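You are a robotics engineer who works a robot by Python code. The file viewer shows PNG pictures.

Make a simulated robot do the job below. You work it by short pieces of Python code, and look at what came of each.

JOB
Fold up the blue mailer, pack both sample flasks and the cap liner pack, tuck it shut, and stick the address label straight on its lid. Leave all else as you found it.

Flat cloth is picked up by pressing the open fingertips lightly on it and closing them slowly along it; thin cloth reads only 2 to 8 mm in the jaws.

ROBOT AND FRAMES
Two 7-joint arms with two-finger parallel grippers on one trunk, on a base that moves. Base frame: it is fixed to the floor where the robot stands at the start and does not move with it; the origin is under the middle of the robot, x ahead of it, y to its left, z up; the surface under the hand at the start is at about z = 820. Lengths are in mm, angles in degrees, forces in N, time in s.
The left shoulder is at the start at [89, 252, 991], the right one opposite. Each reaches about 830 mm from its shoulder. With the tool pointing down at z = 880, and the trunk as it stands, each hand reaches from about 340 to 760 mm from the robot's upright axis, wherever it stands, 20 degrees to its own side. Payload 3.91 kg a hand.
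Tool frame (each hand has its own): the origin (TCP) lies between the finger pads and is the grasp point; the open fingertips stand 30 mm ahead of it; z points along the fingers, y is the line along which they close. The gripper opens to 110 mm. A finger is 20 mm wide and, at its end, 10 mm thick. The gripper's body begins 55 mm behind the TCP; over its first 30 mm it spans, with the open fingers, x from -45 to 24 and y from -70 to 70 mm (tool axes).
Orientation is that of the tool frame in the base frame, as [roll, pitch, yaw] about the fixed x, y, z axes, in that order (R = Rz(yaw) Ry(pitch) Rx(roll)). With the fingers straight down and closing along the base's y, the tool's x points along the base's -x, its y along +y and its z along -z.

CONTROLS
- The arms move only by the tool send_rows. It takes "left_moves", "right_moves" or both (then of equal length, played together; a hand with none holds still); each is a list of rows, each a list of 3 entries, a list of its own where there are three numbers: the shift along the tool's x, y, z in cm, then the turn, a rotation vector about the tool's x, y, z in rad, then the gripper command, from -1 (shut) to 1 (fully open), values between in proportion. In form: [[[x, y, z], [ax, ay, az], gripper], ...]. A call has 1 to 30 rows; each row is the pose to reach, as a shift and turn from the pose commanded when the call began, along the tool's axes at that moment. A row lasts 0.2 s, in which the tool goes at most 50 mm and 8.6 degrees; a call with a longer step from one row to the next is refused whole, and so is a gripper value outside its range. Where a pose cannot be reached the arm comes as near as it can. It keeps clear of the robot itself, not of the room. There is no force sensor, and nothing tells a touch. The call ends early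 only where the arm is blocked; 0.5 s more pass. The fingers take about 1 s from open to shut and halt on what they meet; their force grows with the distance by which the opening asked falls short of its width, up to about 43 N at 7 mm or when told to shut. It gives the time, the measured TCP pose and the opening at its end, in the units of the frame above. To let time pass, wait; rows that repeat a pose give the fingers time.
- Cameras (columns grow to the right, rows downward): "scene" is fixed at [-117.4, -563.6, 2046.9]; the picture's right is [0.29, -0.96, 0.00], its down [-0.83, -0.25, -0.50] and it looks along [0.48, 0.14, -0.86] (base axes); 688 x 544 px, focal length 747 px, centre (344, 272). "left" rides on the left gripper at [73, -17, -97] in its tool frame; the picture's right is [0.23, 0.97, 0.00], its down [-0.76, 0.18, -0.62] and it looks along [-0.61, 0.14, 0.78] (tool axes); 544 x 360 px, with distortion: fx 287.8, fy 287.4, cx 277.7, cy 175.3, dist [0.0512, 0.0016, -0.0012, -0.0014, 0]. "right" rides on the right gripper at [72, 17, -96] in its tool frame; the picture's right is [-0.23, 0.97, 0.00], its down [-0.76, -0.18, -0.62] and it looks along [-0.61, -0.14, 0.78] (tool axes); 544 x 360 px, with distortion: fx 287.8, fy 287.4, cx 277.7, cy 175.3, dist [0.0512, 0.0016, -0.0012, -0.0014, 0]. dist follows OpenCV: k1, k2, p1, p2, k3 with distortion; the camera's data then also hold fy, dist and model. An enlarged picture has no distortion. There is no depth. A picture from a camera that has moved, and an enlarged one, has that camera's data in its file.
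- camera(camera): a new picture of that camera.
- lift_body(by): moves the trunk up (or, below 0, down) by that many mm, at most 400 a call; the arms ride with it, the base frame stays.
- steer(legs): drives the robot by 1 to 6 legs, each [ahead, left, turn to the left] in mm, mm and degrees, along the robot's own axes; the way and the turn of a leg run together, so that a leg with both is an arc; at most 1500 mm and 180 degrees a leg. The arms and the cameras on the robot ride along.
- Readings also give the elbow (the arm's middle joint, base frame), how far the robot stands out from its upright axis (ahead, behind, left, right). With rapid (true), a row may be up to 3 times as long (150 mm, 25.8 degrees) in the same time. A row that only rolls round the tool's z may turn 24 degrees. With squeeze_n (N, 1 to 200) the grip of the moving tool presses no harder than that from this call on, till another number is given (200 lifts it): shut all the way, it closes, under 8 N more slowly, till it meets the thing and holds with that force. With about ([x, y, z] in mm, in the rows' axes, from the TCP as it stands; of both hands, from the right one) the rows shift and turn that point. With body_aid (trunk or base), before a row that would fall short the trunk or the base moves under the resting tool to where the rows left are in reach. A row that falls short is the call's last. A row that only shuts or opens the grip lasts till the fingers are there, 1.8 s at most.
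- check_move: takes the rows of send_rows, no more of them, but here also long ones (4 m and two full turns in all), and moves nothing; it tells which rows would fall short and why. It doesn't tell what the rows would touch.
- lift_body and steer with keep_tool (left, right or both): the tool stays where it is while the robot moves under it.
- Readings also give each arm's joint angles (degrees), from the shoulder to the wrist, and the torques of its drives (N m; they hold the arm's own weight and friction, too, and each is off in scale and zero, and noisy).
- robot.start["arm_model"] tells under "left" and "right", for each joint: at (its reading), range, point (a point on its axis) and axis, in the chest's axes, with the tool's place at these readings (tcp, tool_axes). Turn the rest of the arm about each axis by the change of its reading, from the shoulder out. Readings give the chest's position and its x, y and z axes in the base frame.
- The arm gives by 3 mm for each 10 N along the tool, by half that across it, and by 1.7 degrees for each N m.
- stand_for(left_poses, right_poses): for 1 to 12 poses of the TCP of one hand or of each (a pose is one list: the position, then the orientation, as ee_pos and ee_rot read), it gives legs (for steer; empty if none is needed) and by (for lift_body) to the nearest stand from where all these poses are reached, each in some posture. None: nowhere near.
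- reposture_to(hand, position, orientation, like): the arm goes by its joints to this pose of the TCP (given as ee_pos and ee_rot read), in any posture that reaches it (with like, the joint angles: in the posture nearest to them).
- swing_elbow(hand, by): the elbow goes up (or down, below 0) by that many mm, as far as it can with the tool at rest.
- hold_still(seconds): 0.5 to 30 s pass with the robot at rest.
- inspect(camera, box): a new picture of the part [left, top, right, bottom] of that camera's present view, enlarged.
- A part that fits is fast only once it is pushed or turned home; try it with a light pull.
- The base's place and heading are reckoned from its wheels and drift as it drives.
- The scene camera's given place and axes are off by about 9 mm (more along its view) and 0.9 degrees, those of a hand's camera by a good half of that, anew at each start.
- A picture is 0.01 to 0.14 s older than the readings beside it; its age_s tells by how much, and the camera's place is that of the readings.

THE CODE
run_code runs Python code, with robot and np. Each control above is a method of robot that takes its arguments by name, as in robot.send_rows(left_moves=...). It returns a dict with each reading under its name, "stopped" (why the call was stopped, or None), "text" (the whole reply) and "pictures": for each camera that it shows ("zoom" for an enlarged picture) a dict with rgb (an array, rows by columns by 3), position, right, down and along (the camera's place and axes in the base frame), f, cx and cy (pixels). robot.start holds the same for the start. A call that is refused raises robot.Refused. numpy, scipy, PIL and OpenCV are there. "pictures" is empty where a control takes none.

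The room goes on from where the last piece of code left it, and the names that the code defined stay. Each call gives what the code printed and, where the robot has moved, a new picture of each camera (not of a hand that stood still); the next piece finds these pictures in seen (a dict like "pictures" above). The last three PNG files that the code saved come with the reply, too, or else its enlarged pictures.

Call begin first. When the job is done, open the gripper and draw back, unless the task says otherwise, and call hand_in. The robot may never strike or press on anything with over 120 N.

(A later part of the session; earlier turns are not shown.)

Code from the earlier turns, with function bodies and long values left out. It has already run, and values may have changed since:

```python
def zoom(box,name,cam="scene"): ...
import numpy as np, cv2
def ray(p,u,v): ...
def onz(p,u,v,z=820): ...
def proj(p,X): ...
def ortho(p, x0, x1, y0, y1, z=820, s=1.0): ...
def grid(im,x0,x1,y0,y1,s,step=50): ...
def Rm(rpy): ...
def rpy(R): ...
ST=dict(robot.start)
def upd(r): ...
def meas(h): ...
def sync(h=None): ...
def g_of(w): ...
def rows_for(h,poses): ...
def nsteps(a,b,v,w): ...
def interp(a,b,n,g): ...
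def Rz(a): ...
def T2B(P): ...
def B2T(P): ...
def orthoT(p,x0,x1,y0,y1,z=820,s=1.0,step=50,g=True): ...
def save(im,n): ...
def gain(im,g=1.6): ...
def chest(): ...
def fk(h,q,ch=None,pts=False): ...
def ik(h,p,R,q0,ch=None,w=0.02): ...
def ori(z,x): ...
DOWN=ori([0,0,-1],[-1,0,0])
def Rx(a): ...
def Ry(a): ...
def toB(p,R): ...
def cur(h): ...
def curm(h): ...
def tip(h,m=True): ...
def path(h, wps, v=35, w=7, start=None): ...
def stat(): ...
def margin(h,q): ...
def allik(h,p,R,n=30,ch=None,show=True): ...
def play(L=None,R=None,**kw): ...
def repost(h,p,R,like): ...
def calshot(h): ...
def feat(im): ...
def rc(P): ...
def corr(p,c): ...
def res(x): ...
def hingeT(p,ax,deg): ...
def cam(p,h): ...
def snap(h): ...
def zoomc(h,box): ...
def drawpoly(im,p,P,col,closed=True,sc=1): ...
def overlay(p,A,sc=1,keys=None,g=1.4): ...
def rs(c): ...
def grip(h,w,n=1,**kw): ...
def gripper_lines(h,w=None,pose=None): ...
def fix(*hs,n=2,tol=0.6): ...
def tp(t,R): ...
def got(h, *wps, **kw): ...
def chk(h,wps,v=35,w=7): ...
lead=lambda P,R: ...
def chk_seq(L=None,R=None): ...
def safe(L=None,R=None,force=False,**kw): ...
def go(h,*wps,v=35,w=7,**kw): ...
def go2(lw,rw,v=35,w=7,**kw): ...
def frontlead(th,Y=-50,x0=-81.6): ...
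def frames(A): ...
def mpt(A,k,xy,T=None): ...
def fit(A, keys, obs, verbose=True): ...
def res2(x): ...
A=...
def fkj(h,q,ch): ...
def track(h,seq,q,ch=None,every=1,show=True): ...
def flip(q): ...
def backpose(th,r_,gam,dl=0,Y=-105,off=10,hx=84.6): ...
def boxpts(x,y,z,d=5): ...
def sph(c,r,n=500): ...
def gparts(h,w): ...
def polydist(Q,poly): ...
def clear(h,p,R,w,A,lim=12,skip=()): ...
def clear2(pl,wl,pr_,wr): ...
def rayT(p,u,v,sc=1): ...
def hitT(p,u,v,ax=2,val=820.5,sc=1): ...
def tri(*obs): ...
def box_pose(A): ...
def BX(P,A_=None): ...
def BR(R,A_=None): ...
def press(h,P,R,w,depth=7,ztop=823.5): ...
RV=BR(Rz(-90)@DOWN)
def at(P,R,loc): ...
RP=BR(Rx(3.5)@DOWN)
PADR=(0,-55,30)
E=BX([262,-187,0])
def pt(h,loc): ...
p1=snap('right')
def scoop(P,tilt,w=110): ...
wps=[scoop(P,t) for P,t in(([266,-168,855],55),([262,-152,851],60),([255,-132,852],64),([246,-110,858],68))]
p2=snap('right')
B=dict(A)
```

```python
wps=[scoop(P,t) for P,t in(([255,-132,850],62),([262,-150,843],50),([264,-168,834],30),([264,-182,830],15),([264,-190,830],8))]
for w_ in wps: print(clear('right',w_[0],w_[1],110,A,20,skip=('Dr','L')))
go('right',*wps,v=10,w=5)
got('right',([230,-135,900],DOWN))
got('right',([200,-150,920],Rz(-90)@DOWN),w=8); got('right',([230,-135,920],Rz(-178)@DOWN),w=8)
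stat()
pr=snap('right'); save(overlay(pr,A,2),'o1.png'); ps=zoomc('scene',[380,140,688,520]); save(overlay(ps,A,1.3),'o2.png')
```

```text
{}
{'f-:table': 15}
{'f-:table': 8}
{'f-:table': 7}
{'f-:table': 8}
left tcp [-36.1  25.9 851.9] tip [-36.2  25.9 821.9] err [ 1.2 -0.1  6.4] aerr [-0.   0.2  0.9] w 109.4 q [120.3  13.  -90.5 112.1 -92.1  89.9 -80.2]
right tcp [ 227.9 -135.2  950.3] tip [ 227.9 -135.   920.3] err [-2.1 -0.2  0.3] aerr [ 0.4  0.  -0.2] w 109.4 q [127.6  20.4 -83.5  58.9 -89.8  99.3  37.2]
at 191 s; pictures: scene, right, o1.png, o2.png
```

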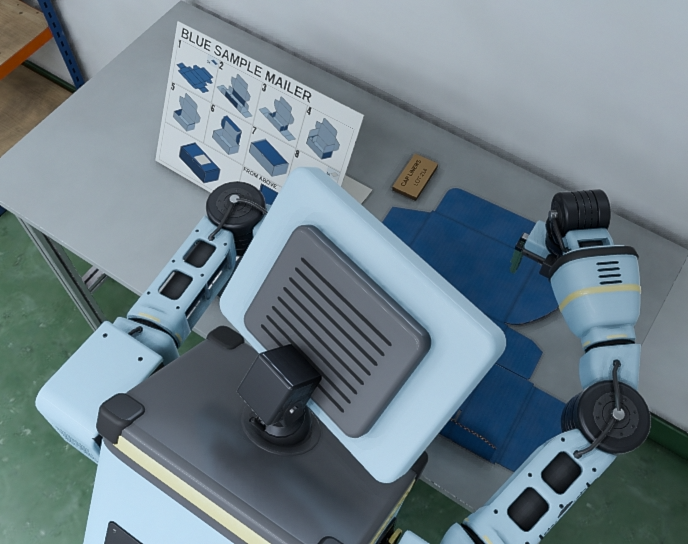

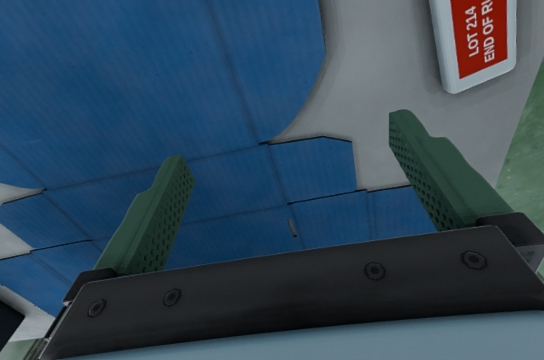

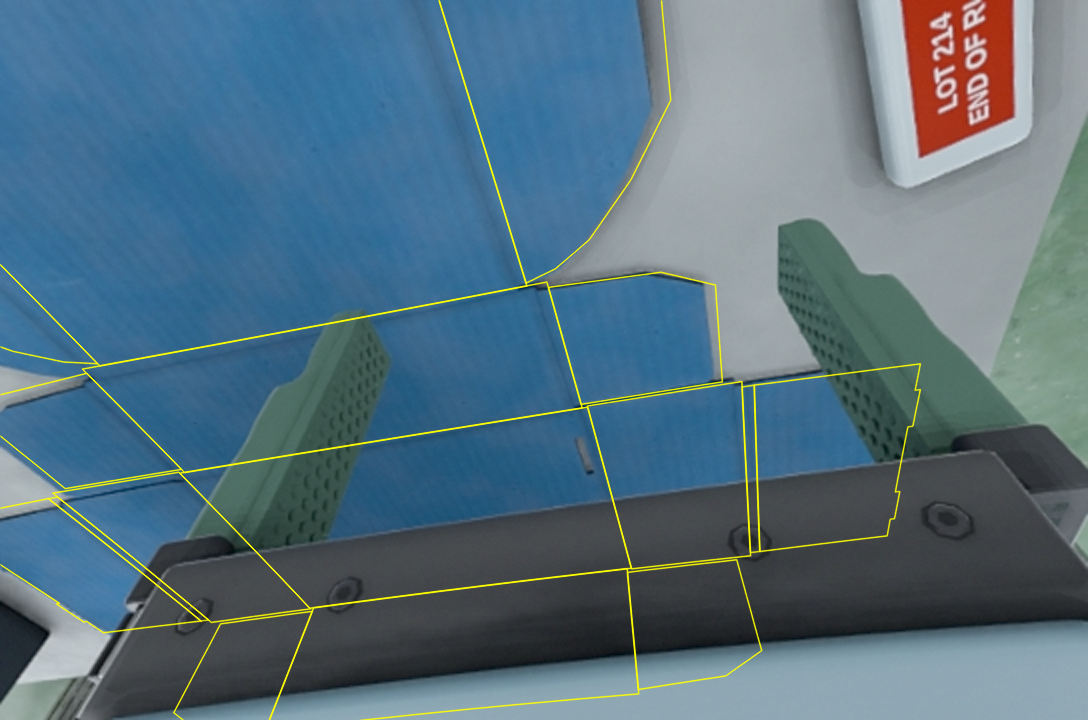

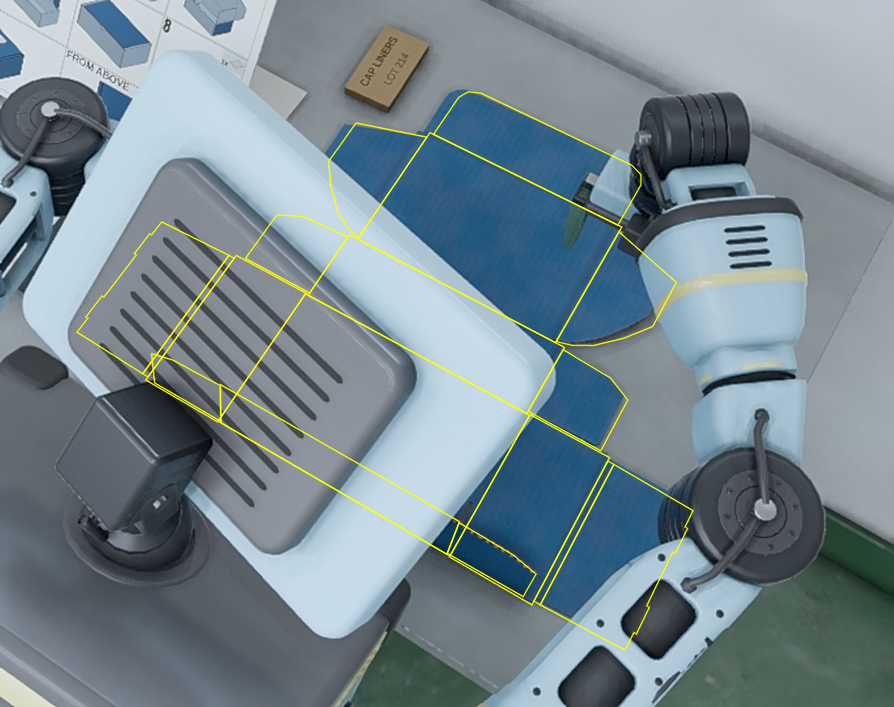

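```python
A=fit(A,['x','y','yaw'],[(pr,2,[(584,455,'bot',(43,-119,1.5)),(651,103,'Dr',(232,-187,1.5)),(705,282,'EBr',(146,-199,1.5)),(713,381,'EBr',(84.5,-199,1.5)),(65,494,'EBl',(84.5,199,1.5))])])
def scoop2(P,tilt,psi=0,w=110): R=BR(Ry(-psi)@Rx(tilt)@Rz(180)@DOWN); return (at(P,R,(0,w/2,30)),R,w)
PADP=(0,55,30)
def lift_edge(h,fn,E,din,loc,ztab=820.3,pre=3.0):
    # E: point on the edge, din: unit vector towards the hinge
    E=np.array([E[0],E[1],0.]); din=np.array(din,float); Z=np.array([0,0,1.])
    go(h,fn(E-6*din+850*Z,3.5)); sync(h)
    go(h,fn(E-6*din+829*Z,3.5),v=12); sync(h)
    go(h,fn(E-6*din+825*Z,3.5),v=5); sync(h)
    go(h,fn(E-6*din+(ztab-1.2)*Z,3.5),v=3); print('down',pt(h,loc),np.array(ST[h+'_joint torques']))
    for d in(-3,0,pre):
        go(h,fn(E+d*din+(ztab-1.2)*Z,3.5),v=3); print(d,(pt(h,loc)-E)@din,pt(h,loc)[2],np.array(ST[h+'_joint torques']))
E=BX([258,-187,0]); print(E)
lift_edge('right',scoop2,E,BR(np.array([0,1.,0])),PADP)
save(overlay(snap('right'),A,1.5),'o1.png')
```

```text
{'x': 4.3, 'y': 3.8, 'yaw': 2.9} res [-0.6  1.4  0.9 -3.  -1.1  2.5  1.4  0.5 -1.1  2.7]
[ 271.4 -169.9    0. ]
down [ 271.7 -174.3  821.6] [21.6 -0.   4.8  0.5 -0.1  0.2  0. ]
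-3 -3.012006686513609 819.3837744577629 [21.6 -2.2  5.5  1.8  0.6 -0.3  0.1]
0 1.4856665699002112 820.7837744577628 [22.3 -1.   6.   1.5  0.5 -0.4  0.1]
3.0 1.6063759381971237 820.7837744577628 [22.6 -3.   5.7  2.8  1.  -0.5  0.1]
at 197 s; pictures: scene, right, o1.png
```

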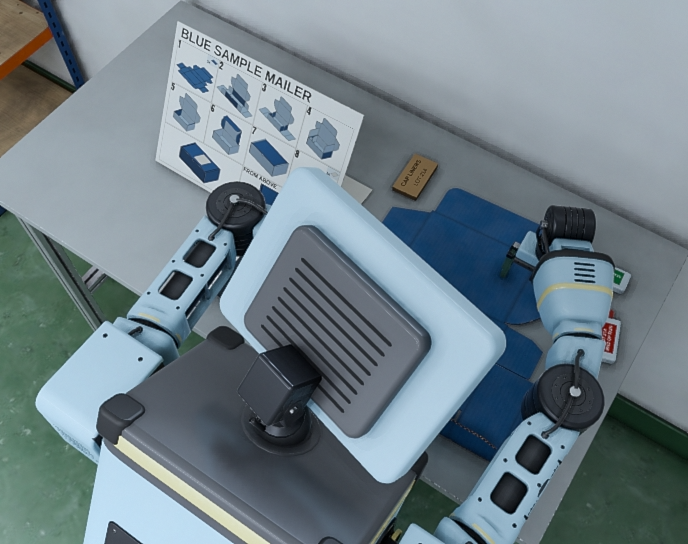

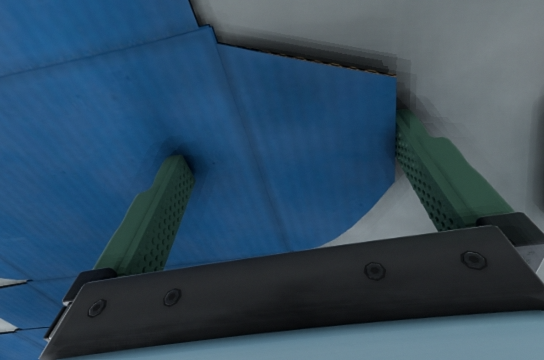

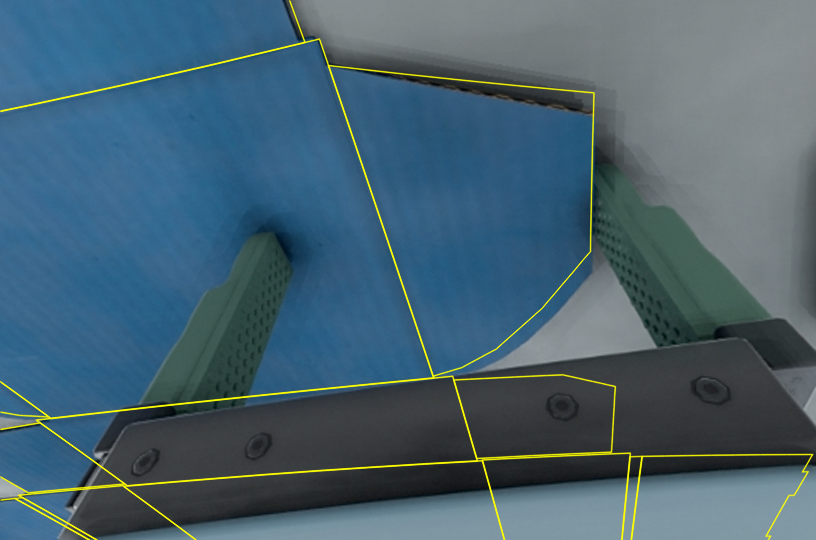

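```python
din=BR(np.array([0,1.,0])); Z=np.array([0,0,1.]); E[2]=0
wps=[scoop2(E+d*din+z*Z,t) for z,d,t in((823,3.2,3.5),(826,3.5,3.5),(829,4,3.5),(833,4.7,5),(837,5.7,9),(841,7.0,15),(845,8.4,22),(848,10,30),(850,11,40))]
go('right',*wps,v=5,w=3); print(pt('right',PADP)); p1=snap('right')
wps=[scoop2(BX(P),t) for P,t in(([258,-172,851],55),([254,-158,849],60),([247,-138,852],65),([238,-120,860],72))]
for w_ in wps: print(clear('right',w_[0],w_[1],110,A,20,skip=('Dr',)))
go('right',*wps,v=8,w=4); print(pt('right',PADP),np.array(ST['right_joint torques'])); stat()
B=dict(A); B.update(Dr=27); save(overlay(p1,B,1.5),'o1.png')
p2=snap('right'); B=dict(A); B.update(B=12,L=5,Dr=20); save(overlay(p2,B,1.5),'o2.png')
```

```text
[ 270.6 -157.9  850.8]
{}
{'f+:table': 20}
{}
{}
[ 248.4 -103.3  859.1] [22.6 -0.2  6.6  5.4  1.5 -0.   0. ]
left tcp [-36.1  25.6 853.5] tip [-36.2  25.6 823.5] err [ 1.2 -0.4  8. ] aerr [-0.   0.2  1. ] w 109.8 q [120.1  13.  -90.7 112.1 -92.3  89.7 -80.1]
right tcp [ 248.7 -114.8  920.7] tip [247.2 -86.3 911.4] err [ 0.   0.7 -0.9] aerr [ 0.  -0.3  0.2] w 109.7 q [102.   25.2 -52.5  44.9 -52.1  83.1   7.9]
at 204 s; pictures: scene, right, o1.png, o2.png
```

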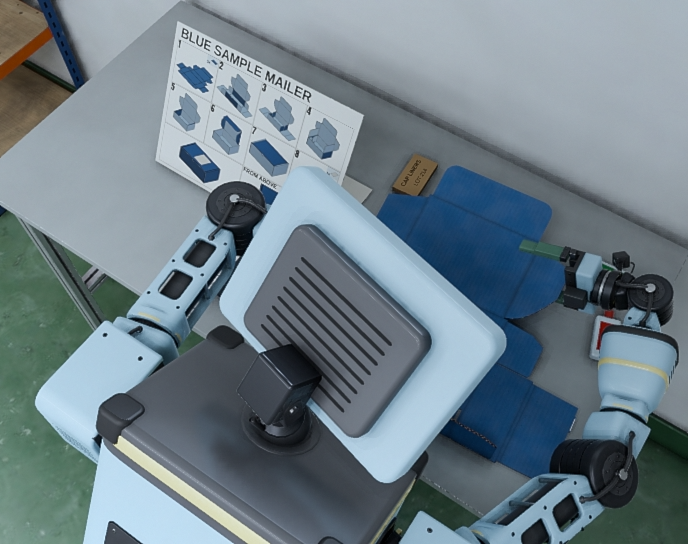

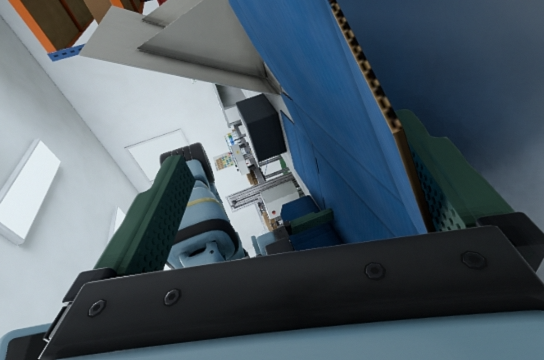

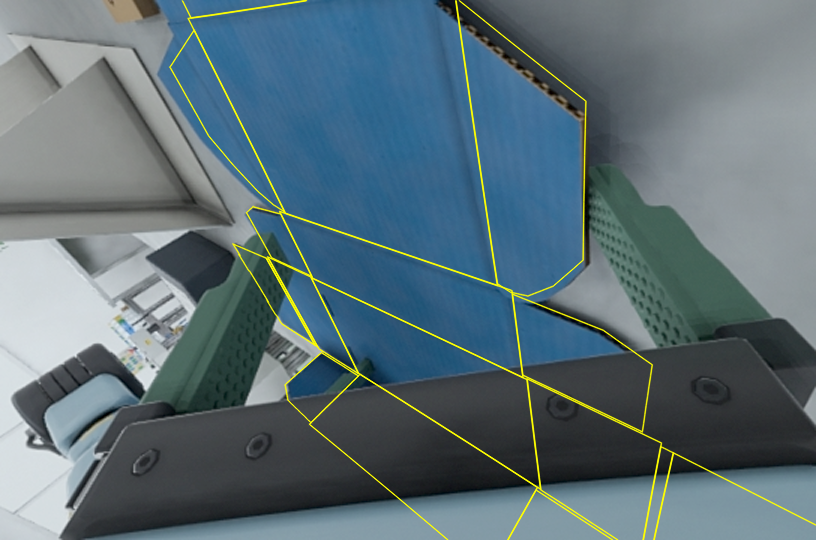

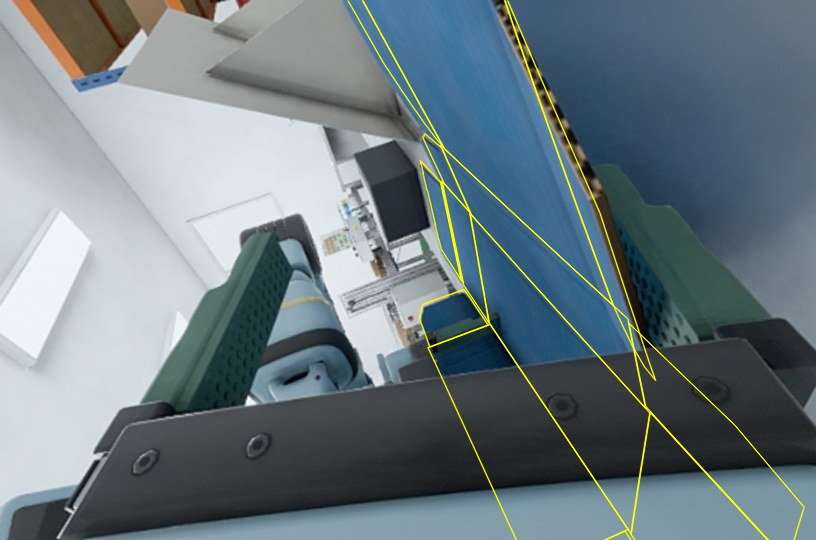

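```python
def backarc(al,r_=152,Y=-118,w=110,dpsi=8,tilt=None):
    t=np.radians(al); P=BX([81.6+r_*np.cos(t),Y,823+r_*np.sin(t)])
    return scoop2(P,tilt if tilt is not None else float(np.interp(al,[13,45],[72,88])),float(np.interp(al,[13,25],[0,25+dpsi])) if al<25 else al+dpsi,w)
wps=[backarc(a) for a in range(20,81,6)]
for w_,a in list(zip(wps,range(20,81,6)))[::2]:
    B=dict(A); B.update(B=a-8,L=17,Dr=3); print(a,clear('right',w_[0],w_[1],110,B,12),clear('left',*curm('left'),110,B,30,skip=('bot',)))
go('right',*wps,v=16,w=6); stat(); print(np.array(ST['right_joint torques']))
B=dict(A); B.update(B=72,L=17,Dr=3); save(overlay(snap('right'),B,1.5),'o1.png'); save(overlay(snap('left'),B,1.5),'o2.png')
```

```text
20 {'f+:L': 4, 'f+:Dr': -1} {'f+:table': 3, 'f+:F': 28, 'f-:table': 3, 'f-:F': 24, 'body:F': 12}
32 {'f+:L': 4, 'f+:Dr': -1} {'f+:table': 3, 'f+:F': 28, 'f-:table': 3, 'f-:F': 24, 'body:F': 12}
44 {'f+:L': 4, 'f+:Dr': -1} {'f+:table': 3, 'f+:F': 28, 'f-:table': 3, 'f-:F': 24, 'body:F': 12}
56 {'f+:L': 4, 'f+:Dr': -1} {'f+:table': 3, 'f+:F': 28, 'f-:table': 3, 'f-:F': 24, 'body:F': 12}
68 {'f+:L': 4, 'f+:Dr': -1} {'f+:table': 3, 'f+:F': 28, 'f-:table': 3, 'f-:F': 24, 'body:F': 12}
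80 {'f+:L': 4, 'f+:Dr': -1} {'f+:table': 3, 'f+:F': 28, 'f-:table': 3, 'f-:F': 24, 'body:F': 12}
left tcp [-36.2  25.4 853.5] tip [-36.3  25.4 823.5] err [ 1.1 -0.5  8. ] aerr [-0.   0.2  0.9] w 109.8 q [120.1  13.  -90.7 112.  -92.3  89.7 -80.2]
right tcp [  64.  -139.8  974.8] tip [  63.7 -109.8  974.7] err [ 0.4 -0.4  0.2] aerr [-0.  -0.1 -0.2] w 109.7 q [ 62.2  43.8 -19.3 105.4 -48.3  66.  -60.1]
[13.   5.9  6.   5.   0.8  0.1  0.1]
at 209 s; pictures: scene, right, o1.png, o2.png
```

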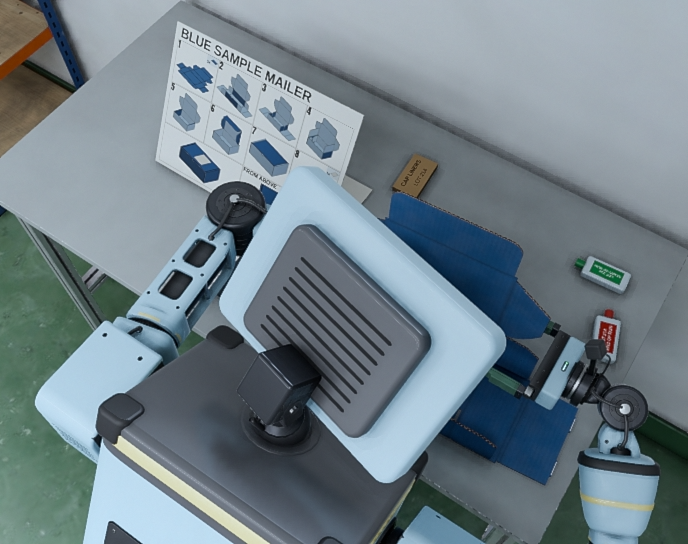

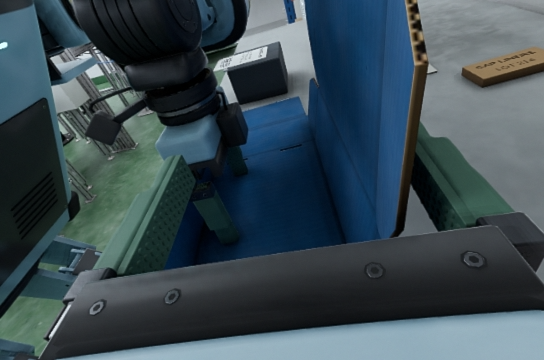

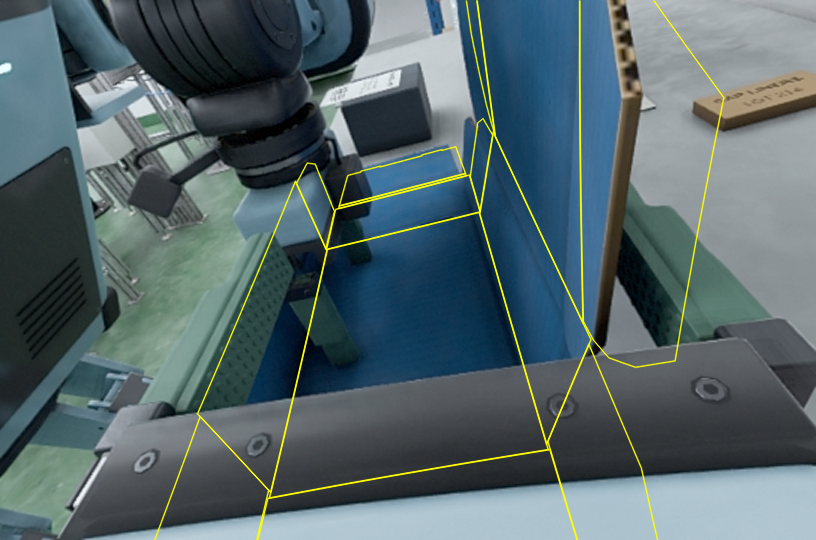

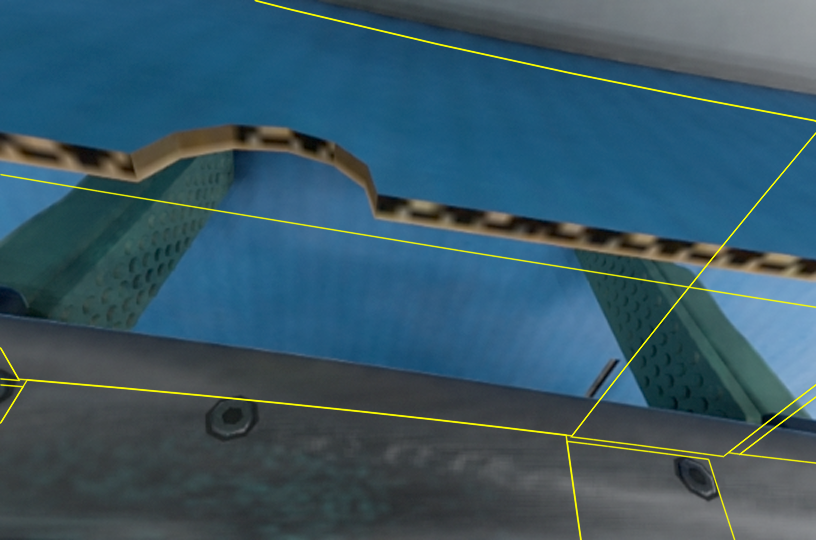

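```python
go('right',*[backarc(a) for a in range(74,27,-6)],v=16,w=6)
B=dict(A); B.update(B=28,L=0,Dr=15); save(overlay(snap('right'),B,1.5),'o1.png')
got('left',([-36,26,850],DOWN),v=10); sync('left')
got('left',([-30,26,930],DOWN),([0,200,930],Rz(45)@DOWN))
got('left',([0,230,930],Rz(160)@DOWN),w=8)
RH=BR(Rz(270)@DOWN); P=BX([0,268,0])
got('left',([P[0],P[1],930],RH),w=8)
print(clear('left',tp([P[0],P[1],823],RH),RH,110,B,40))
stat(); save(overlay(snap('left'),B,1.5),'o2.png')
```

```text
{'f+:table': 2, 'f+:Il': 0, 'f-:table': 2, 'f-:Il': 0, 'body:disp': 37, 'cam:disp': 33}
left tcp [-10.8 273.6 962.9] tip [-10.6 273.7 932.9] err [-1.6  2.1  2.9] aerr [ 0.2 -0.4  0.1] w 109.9 q [143.6  56.1 -96.3 124.9 -74.4  92.5 161.3]
right tcp [ 184.4 -127.4  948.5] tip [185.6 -97.6 945.3] err [ 0.6 -0.6 -0.1] aerr [0.4 0.  0.3] w 109.9 q [ 84.2  37.3 -38.3  77.1 -49.   69.1 -21.2]
at 223 s; pictures: scene, right, left, o1.png, o2.png
```

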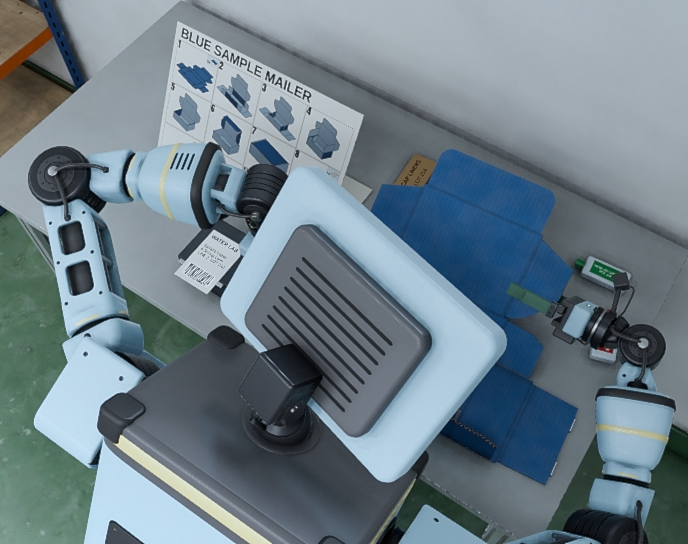

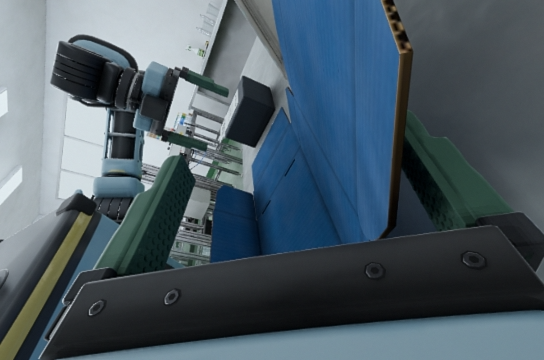

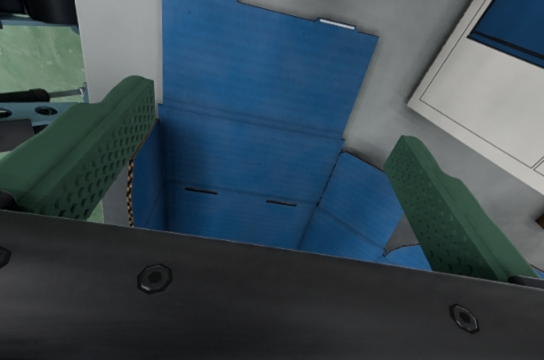

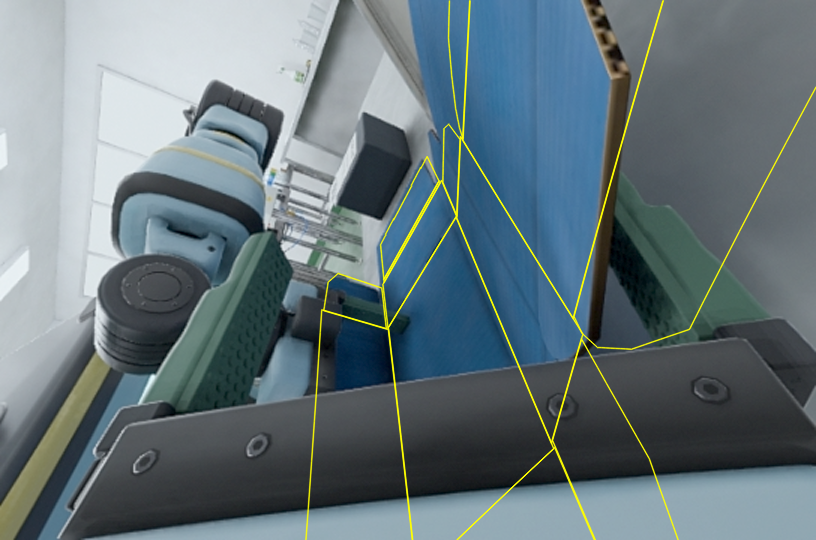

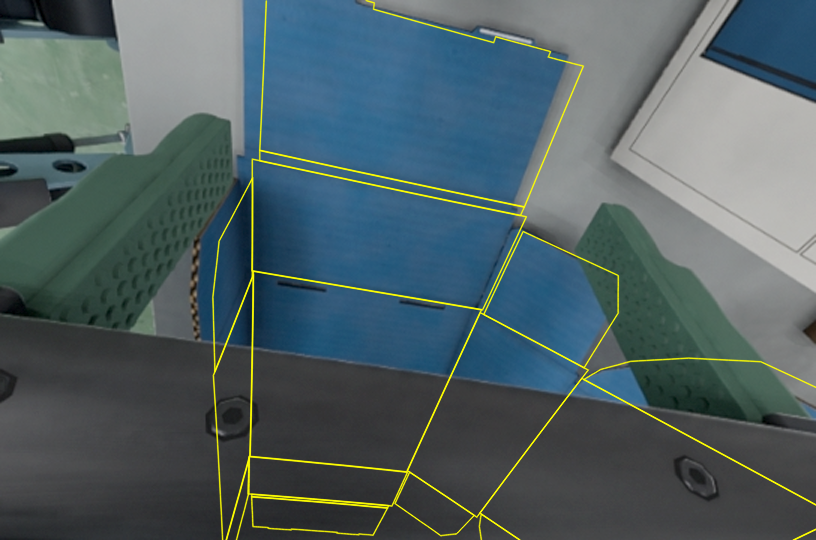

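```python
pl=snap('left')
A=fit(dict(A,B=28),['x','y','yaw','F','B'],[(pl,1.5,[(567,54,'Il',(75.5,296.5,1.5)),(301,287,'bot',(-43,119,1.5)),(422,304,'bot',(43,119,1.5)),(238,156,'Sl',(-82.5,209,1.5)),(199,239,'EFl',(-146,199)),(578,382,'B',(165,122.5))])])
RH=BR(Rz(270)@DOWN); P=BX([0,268,0])
press('left',P,RH,110,10); stat()
wps=[backarc(a,Y=-116,w=70 if a>60 else 110) for a in range(38,129,6)]
for w_,a in list(zip(wps,range(38,129,6)))[3::3]:
    B=dict(A); B.update(B=a-8,L=17,Dr=3); print(a,clear('right',w_[0],w_[1],w_[2],B,25),clear('left',*curm('left'),110,B,30,skip=('Il',)))
print(chk_seq(R=path('right',wps)))
```

```text
{'x': 2.1, 'y': 5.4, 'yaw': 4.4, 'F': 91.1, 'B': 41.5} res [ 1.3 -0.3  1.1  0.   0.4  0.7 -1.4  1.7  0.1 -0.8 -1.6 -1.2]
left tcp [-19.2 274.1 851.8] tip [-19.1 274.1 821.8] err [-0.7  1.5  8.3] aerr [ 0.  -0.2  0.1] w 109.8 q [ 132.1   57.2 -104.8  129.   -90.    81.5  165.4]
right tcp [ 183.3 -127.5  949.4] tip [184.6 -97.7 946.2] err [-0.5 -0.7  0.8] aerr [ 0.3 -0.1  0.1] w 109.9 q [ 83.9  37.2 -38.4  76.8 -48.9  69.1 -21.7]
56 {'f+:L': 2, 'f+:Dr': -1, 'body:Dr': 13} {'f+:table': 1, 'f-:table': 1}
74 {'f+:L': 2, 'f+:Dr': -1, 'body:Dr': 13} {'f+:table': 1, 'f-:table': 1}
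92 {'f+:L': 2, 'f+:Dr': -1, 'body:Dr': 13} {'f+:table': 1, 'f-:table': 1}
110 {'f+:L': 2, 'f+:Dr': -1, 'body:EFr': 23, 'body:Dr': 13} {'f+:table': 1, 'f-:table': 1, 'wrist:Dl': 30}
128 {'f+:L': 2, 'f+:Dr': -1, 'f-:F': 4, 'f-:EFr': -1, 'body:EFr': -1, 'body:Sr': 25, 'body:Mr': 25, 'body:Ir': 23, 'body:Dr': 13} {'f+:table': 1, 'f-:table': 1}
every row is in reach
at 226 s; pictures: scene, left
```

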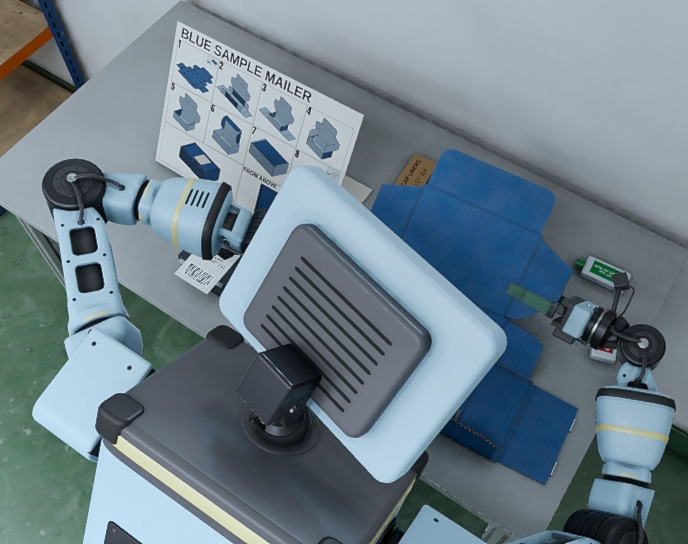

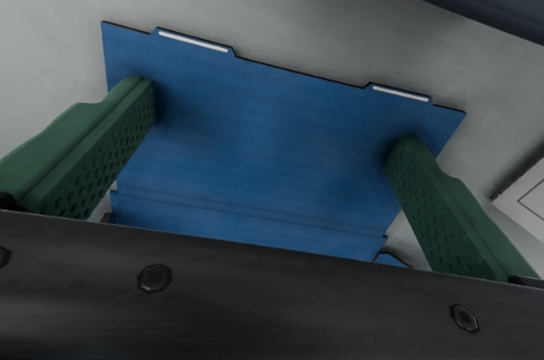

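```python
wps=[backarc(a,Y=-116,w=60 if a>60 else 110) for a in range(38,117,6)]
go('right',*wps[:4],v=16,w=6); go('right',wps[4],v=6,w=3); go('right',*wps[5:],v=16,w=6); stat(); print(np.array(ST['right_joint torques']))
pr=snap('right'); B=dict(A); B.update(B=112,L=9,Dr=15); save(overlay(pr,B,2),'o1.png'); save(overlay(snap('left'),B,1.5),'o2.png')
```

```text
left tcp [-19.2 274.1 853.3] tip [-19.2 274.1 823.3] err [-0.7  1.5  9.8] aerr [-0.1 -0.  -0.5] w 109.8 q [ 132.1   57.2 -104.8  129.1  -90.    81.4  164.8]
right tcp [   2.3 -140.4  945. ] tip [   0.9 -110.5  945.7] err [-0.2 -0.5  2.7] aerr [ 0.3 -0.5 -0.1] w 60.5 q [ 46.4  40.2  -8.1 115.2 -52.   69.6 -96. ]
[11.3  7.1  5.2  5.5  0.8 -0.1 -0. ]
at 231 s; pictures: scene, right, o1.png, o2.png
```

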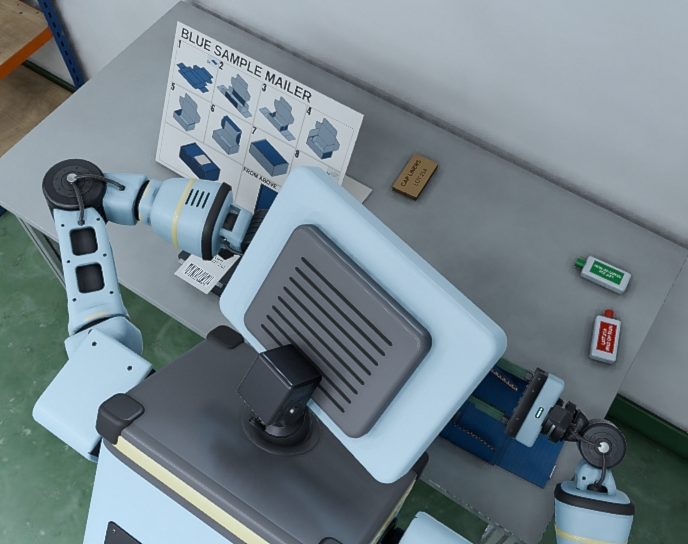

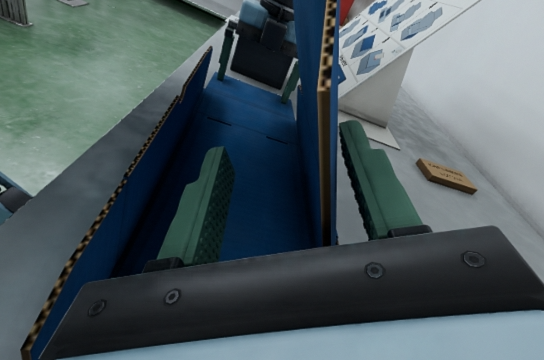

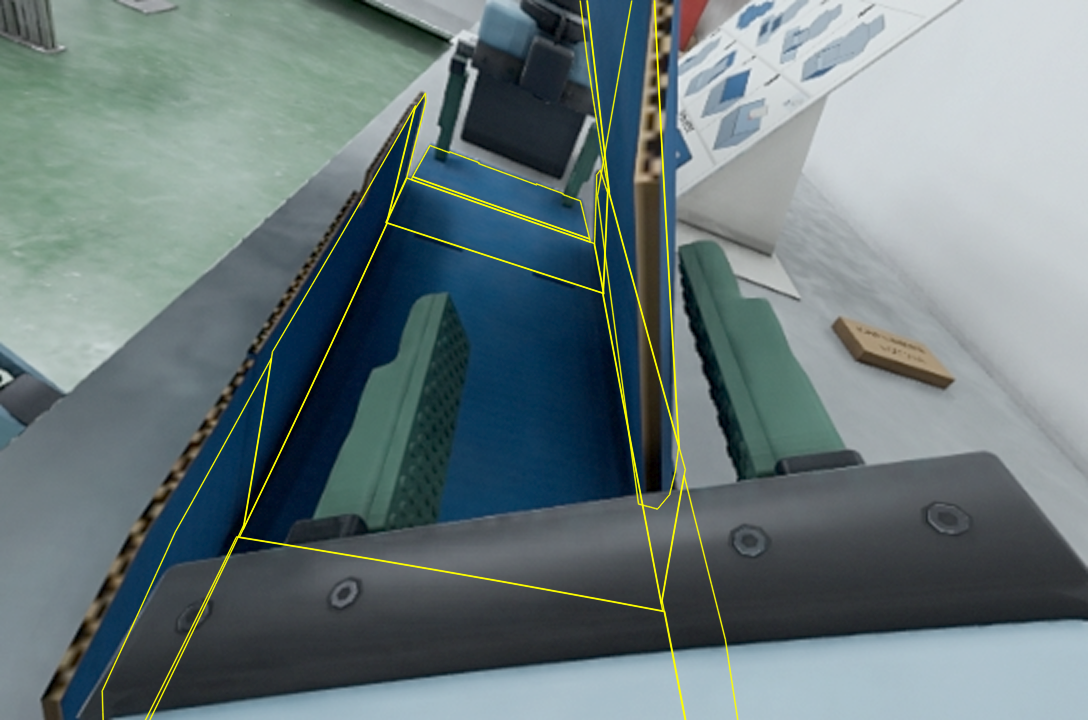

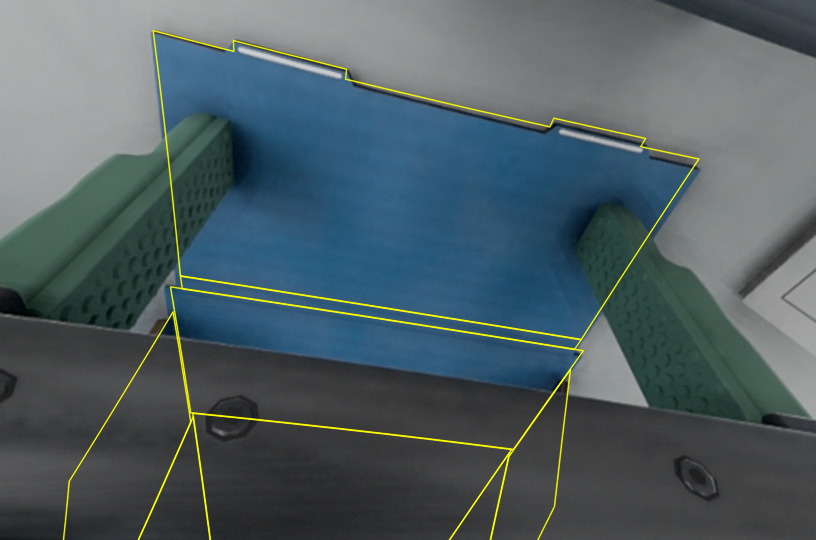

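```python
go('right',*[backarc(a,Y=-116,w=60 if a>95 else 110,dpsi=0) for a in range(110,43,-6)],v=16,w=6)
pr=snap('right'); B=dict(A); B.update(B=60,L=-5,Dr=15); save(overlay(pr,B,2),'o1.png')
save(overlay(zoomc('scene',[380,140,688,520]),B,1.3),'o2.png')
```

```text
at 237 s; pictures: scene, right, o1.png, o2.png
```

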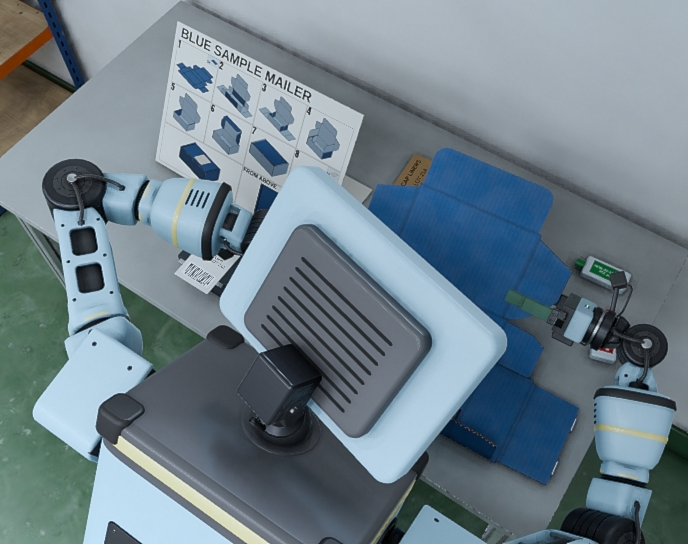

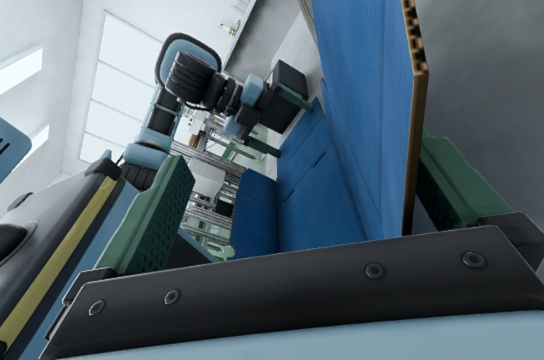

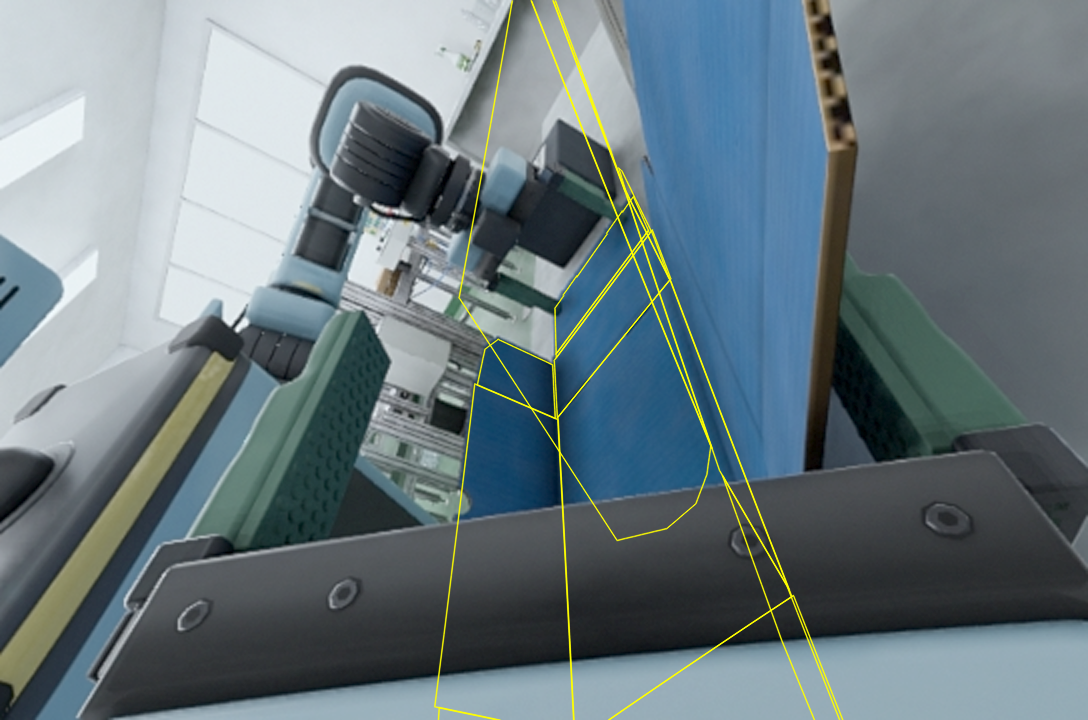

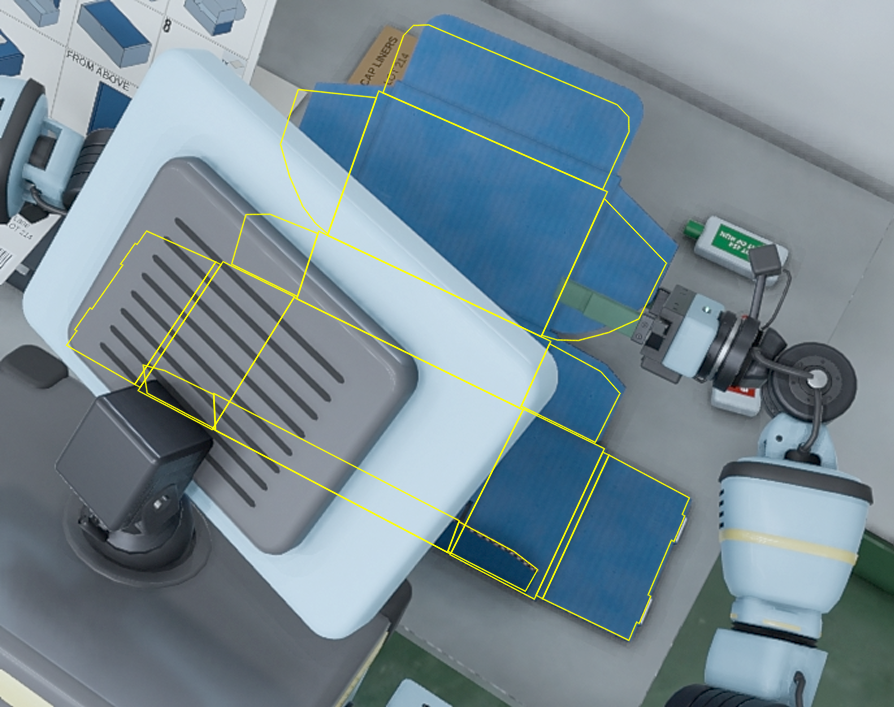

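```python
ps=zoomc('scene',[380,140,688,520])
B=fit(dict(A,B=50,L=-10,Dr=15),['B','L','T','Dr'],[(ps,1.3,[(620,177,'L',(322,-112.8,1.5)),(678,244,'Dr',(287,-187,1.5)),(441,15,'T',(398,90,1.5)),(626,388,'EBr',(146,-199,1.5)),(316,84,'Dl',(287,187,1.5))])])
go('right',*[backarc(a,Y=-116,w=110,dpsi=0) for a in range(38,19,-6)],v=12,w=6)
pr=snap('right'); save(overlay(pr,B,2,keys=[]),'o1.png')
ps=zoomc('scene',[380,140,688,520]); save(overlay(ps,B,1.3,keys=['bot','Ir']),'o2.png')
```

```text
{'B': 42.9, 'L': -0.8, 'T': 15.4, 'Dr': -5.7} res [-3.4  0.3 -1.5  0.2  2.8  3.5 -3.5 -2.2 -1.1  0.5]
at 239 s; pictures: scene, right, o1.png, o2.png
```

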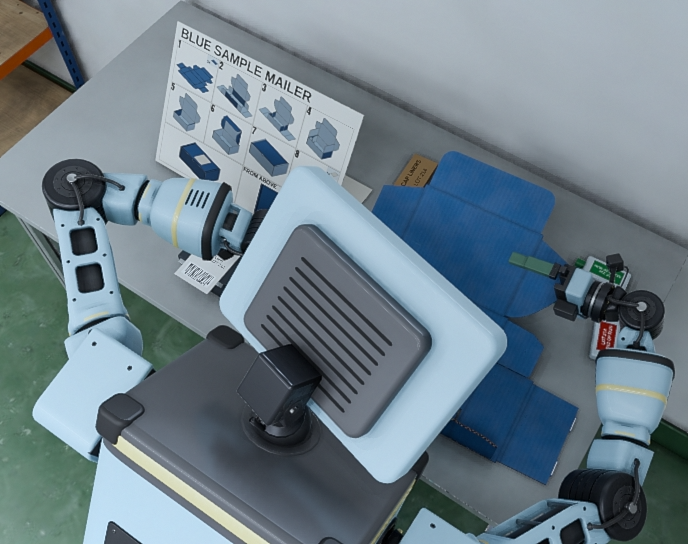

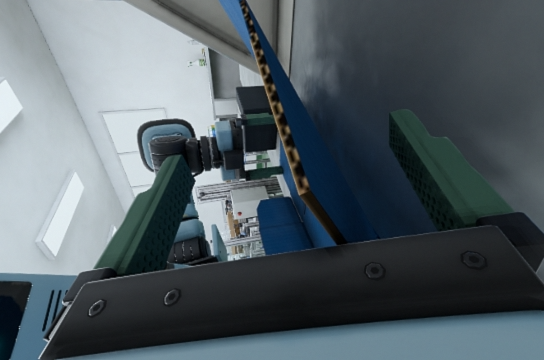

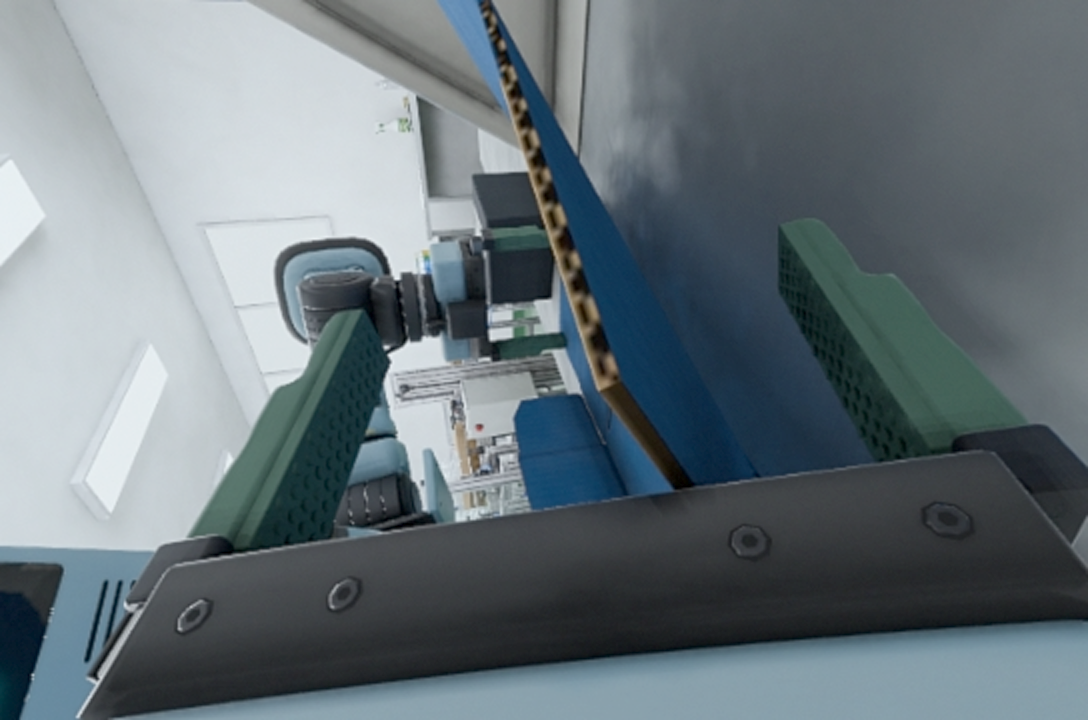

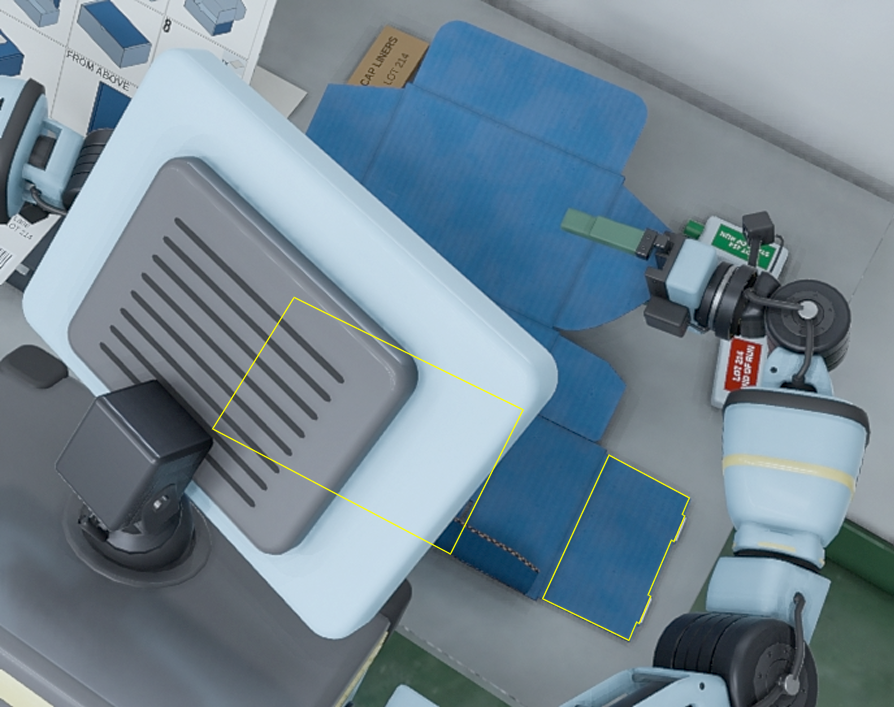

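```python
B=fit(dict(A,B=40,L=-5,Dr=0),['x','y','yaw','B','L','T','Dr','Dl'],[(ps,1.3,[(625,177,'L',(322,-112.8,1.5)),(455,21,'T',(398,90,1.5)),(626,385,'EBr',(146,-199,1.5)),(599,441,'EBr',(84.5,-199,1.5)),(329,84,'Dl',(287,187,1.5)),(629,640,'Ir',(-75.5,-296.5,1.5)),(690,497,'Ir',(75.5,-296.5,1.5)),(410,85,'L',(322,112.8,1.5))]),
 (pr,2,[(608,385,'Dr',(287,-187)),(517,404,'EFl',(-158.5,175)),(577,394,'EFl',(-84.5,199))])])
save(overlay(pr,B,2),'o1.png'); save(overlay(ps,B,1.3),'o2.png')
```

```text
{'x': 7.6, 'y': 6.2, 'yaw': 3.6, 'B': 43.2, 'L': -17.7, 'T': 33.6, 'Dr': 13.1, 'Dl': -0.1} res [-1.9  0.6  1.9  2.2 -1.  -0.8 -2.3 -0.9  0.8 -0.5 -1.2 -2.7  0.5 -0.9  1.3 -2.8  0.1  0.3 -3.4  9.3  4.8 -5.6]
at 239 s; pictures: o1.png, o2.png
```

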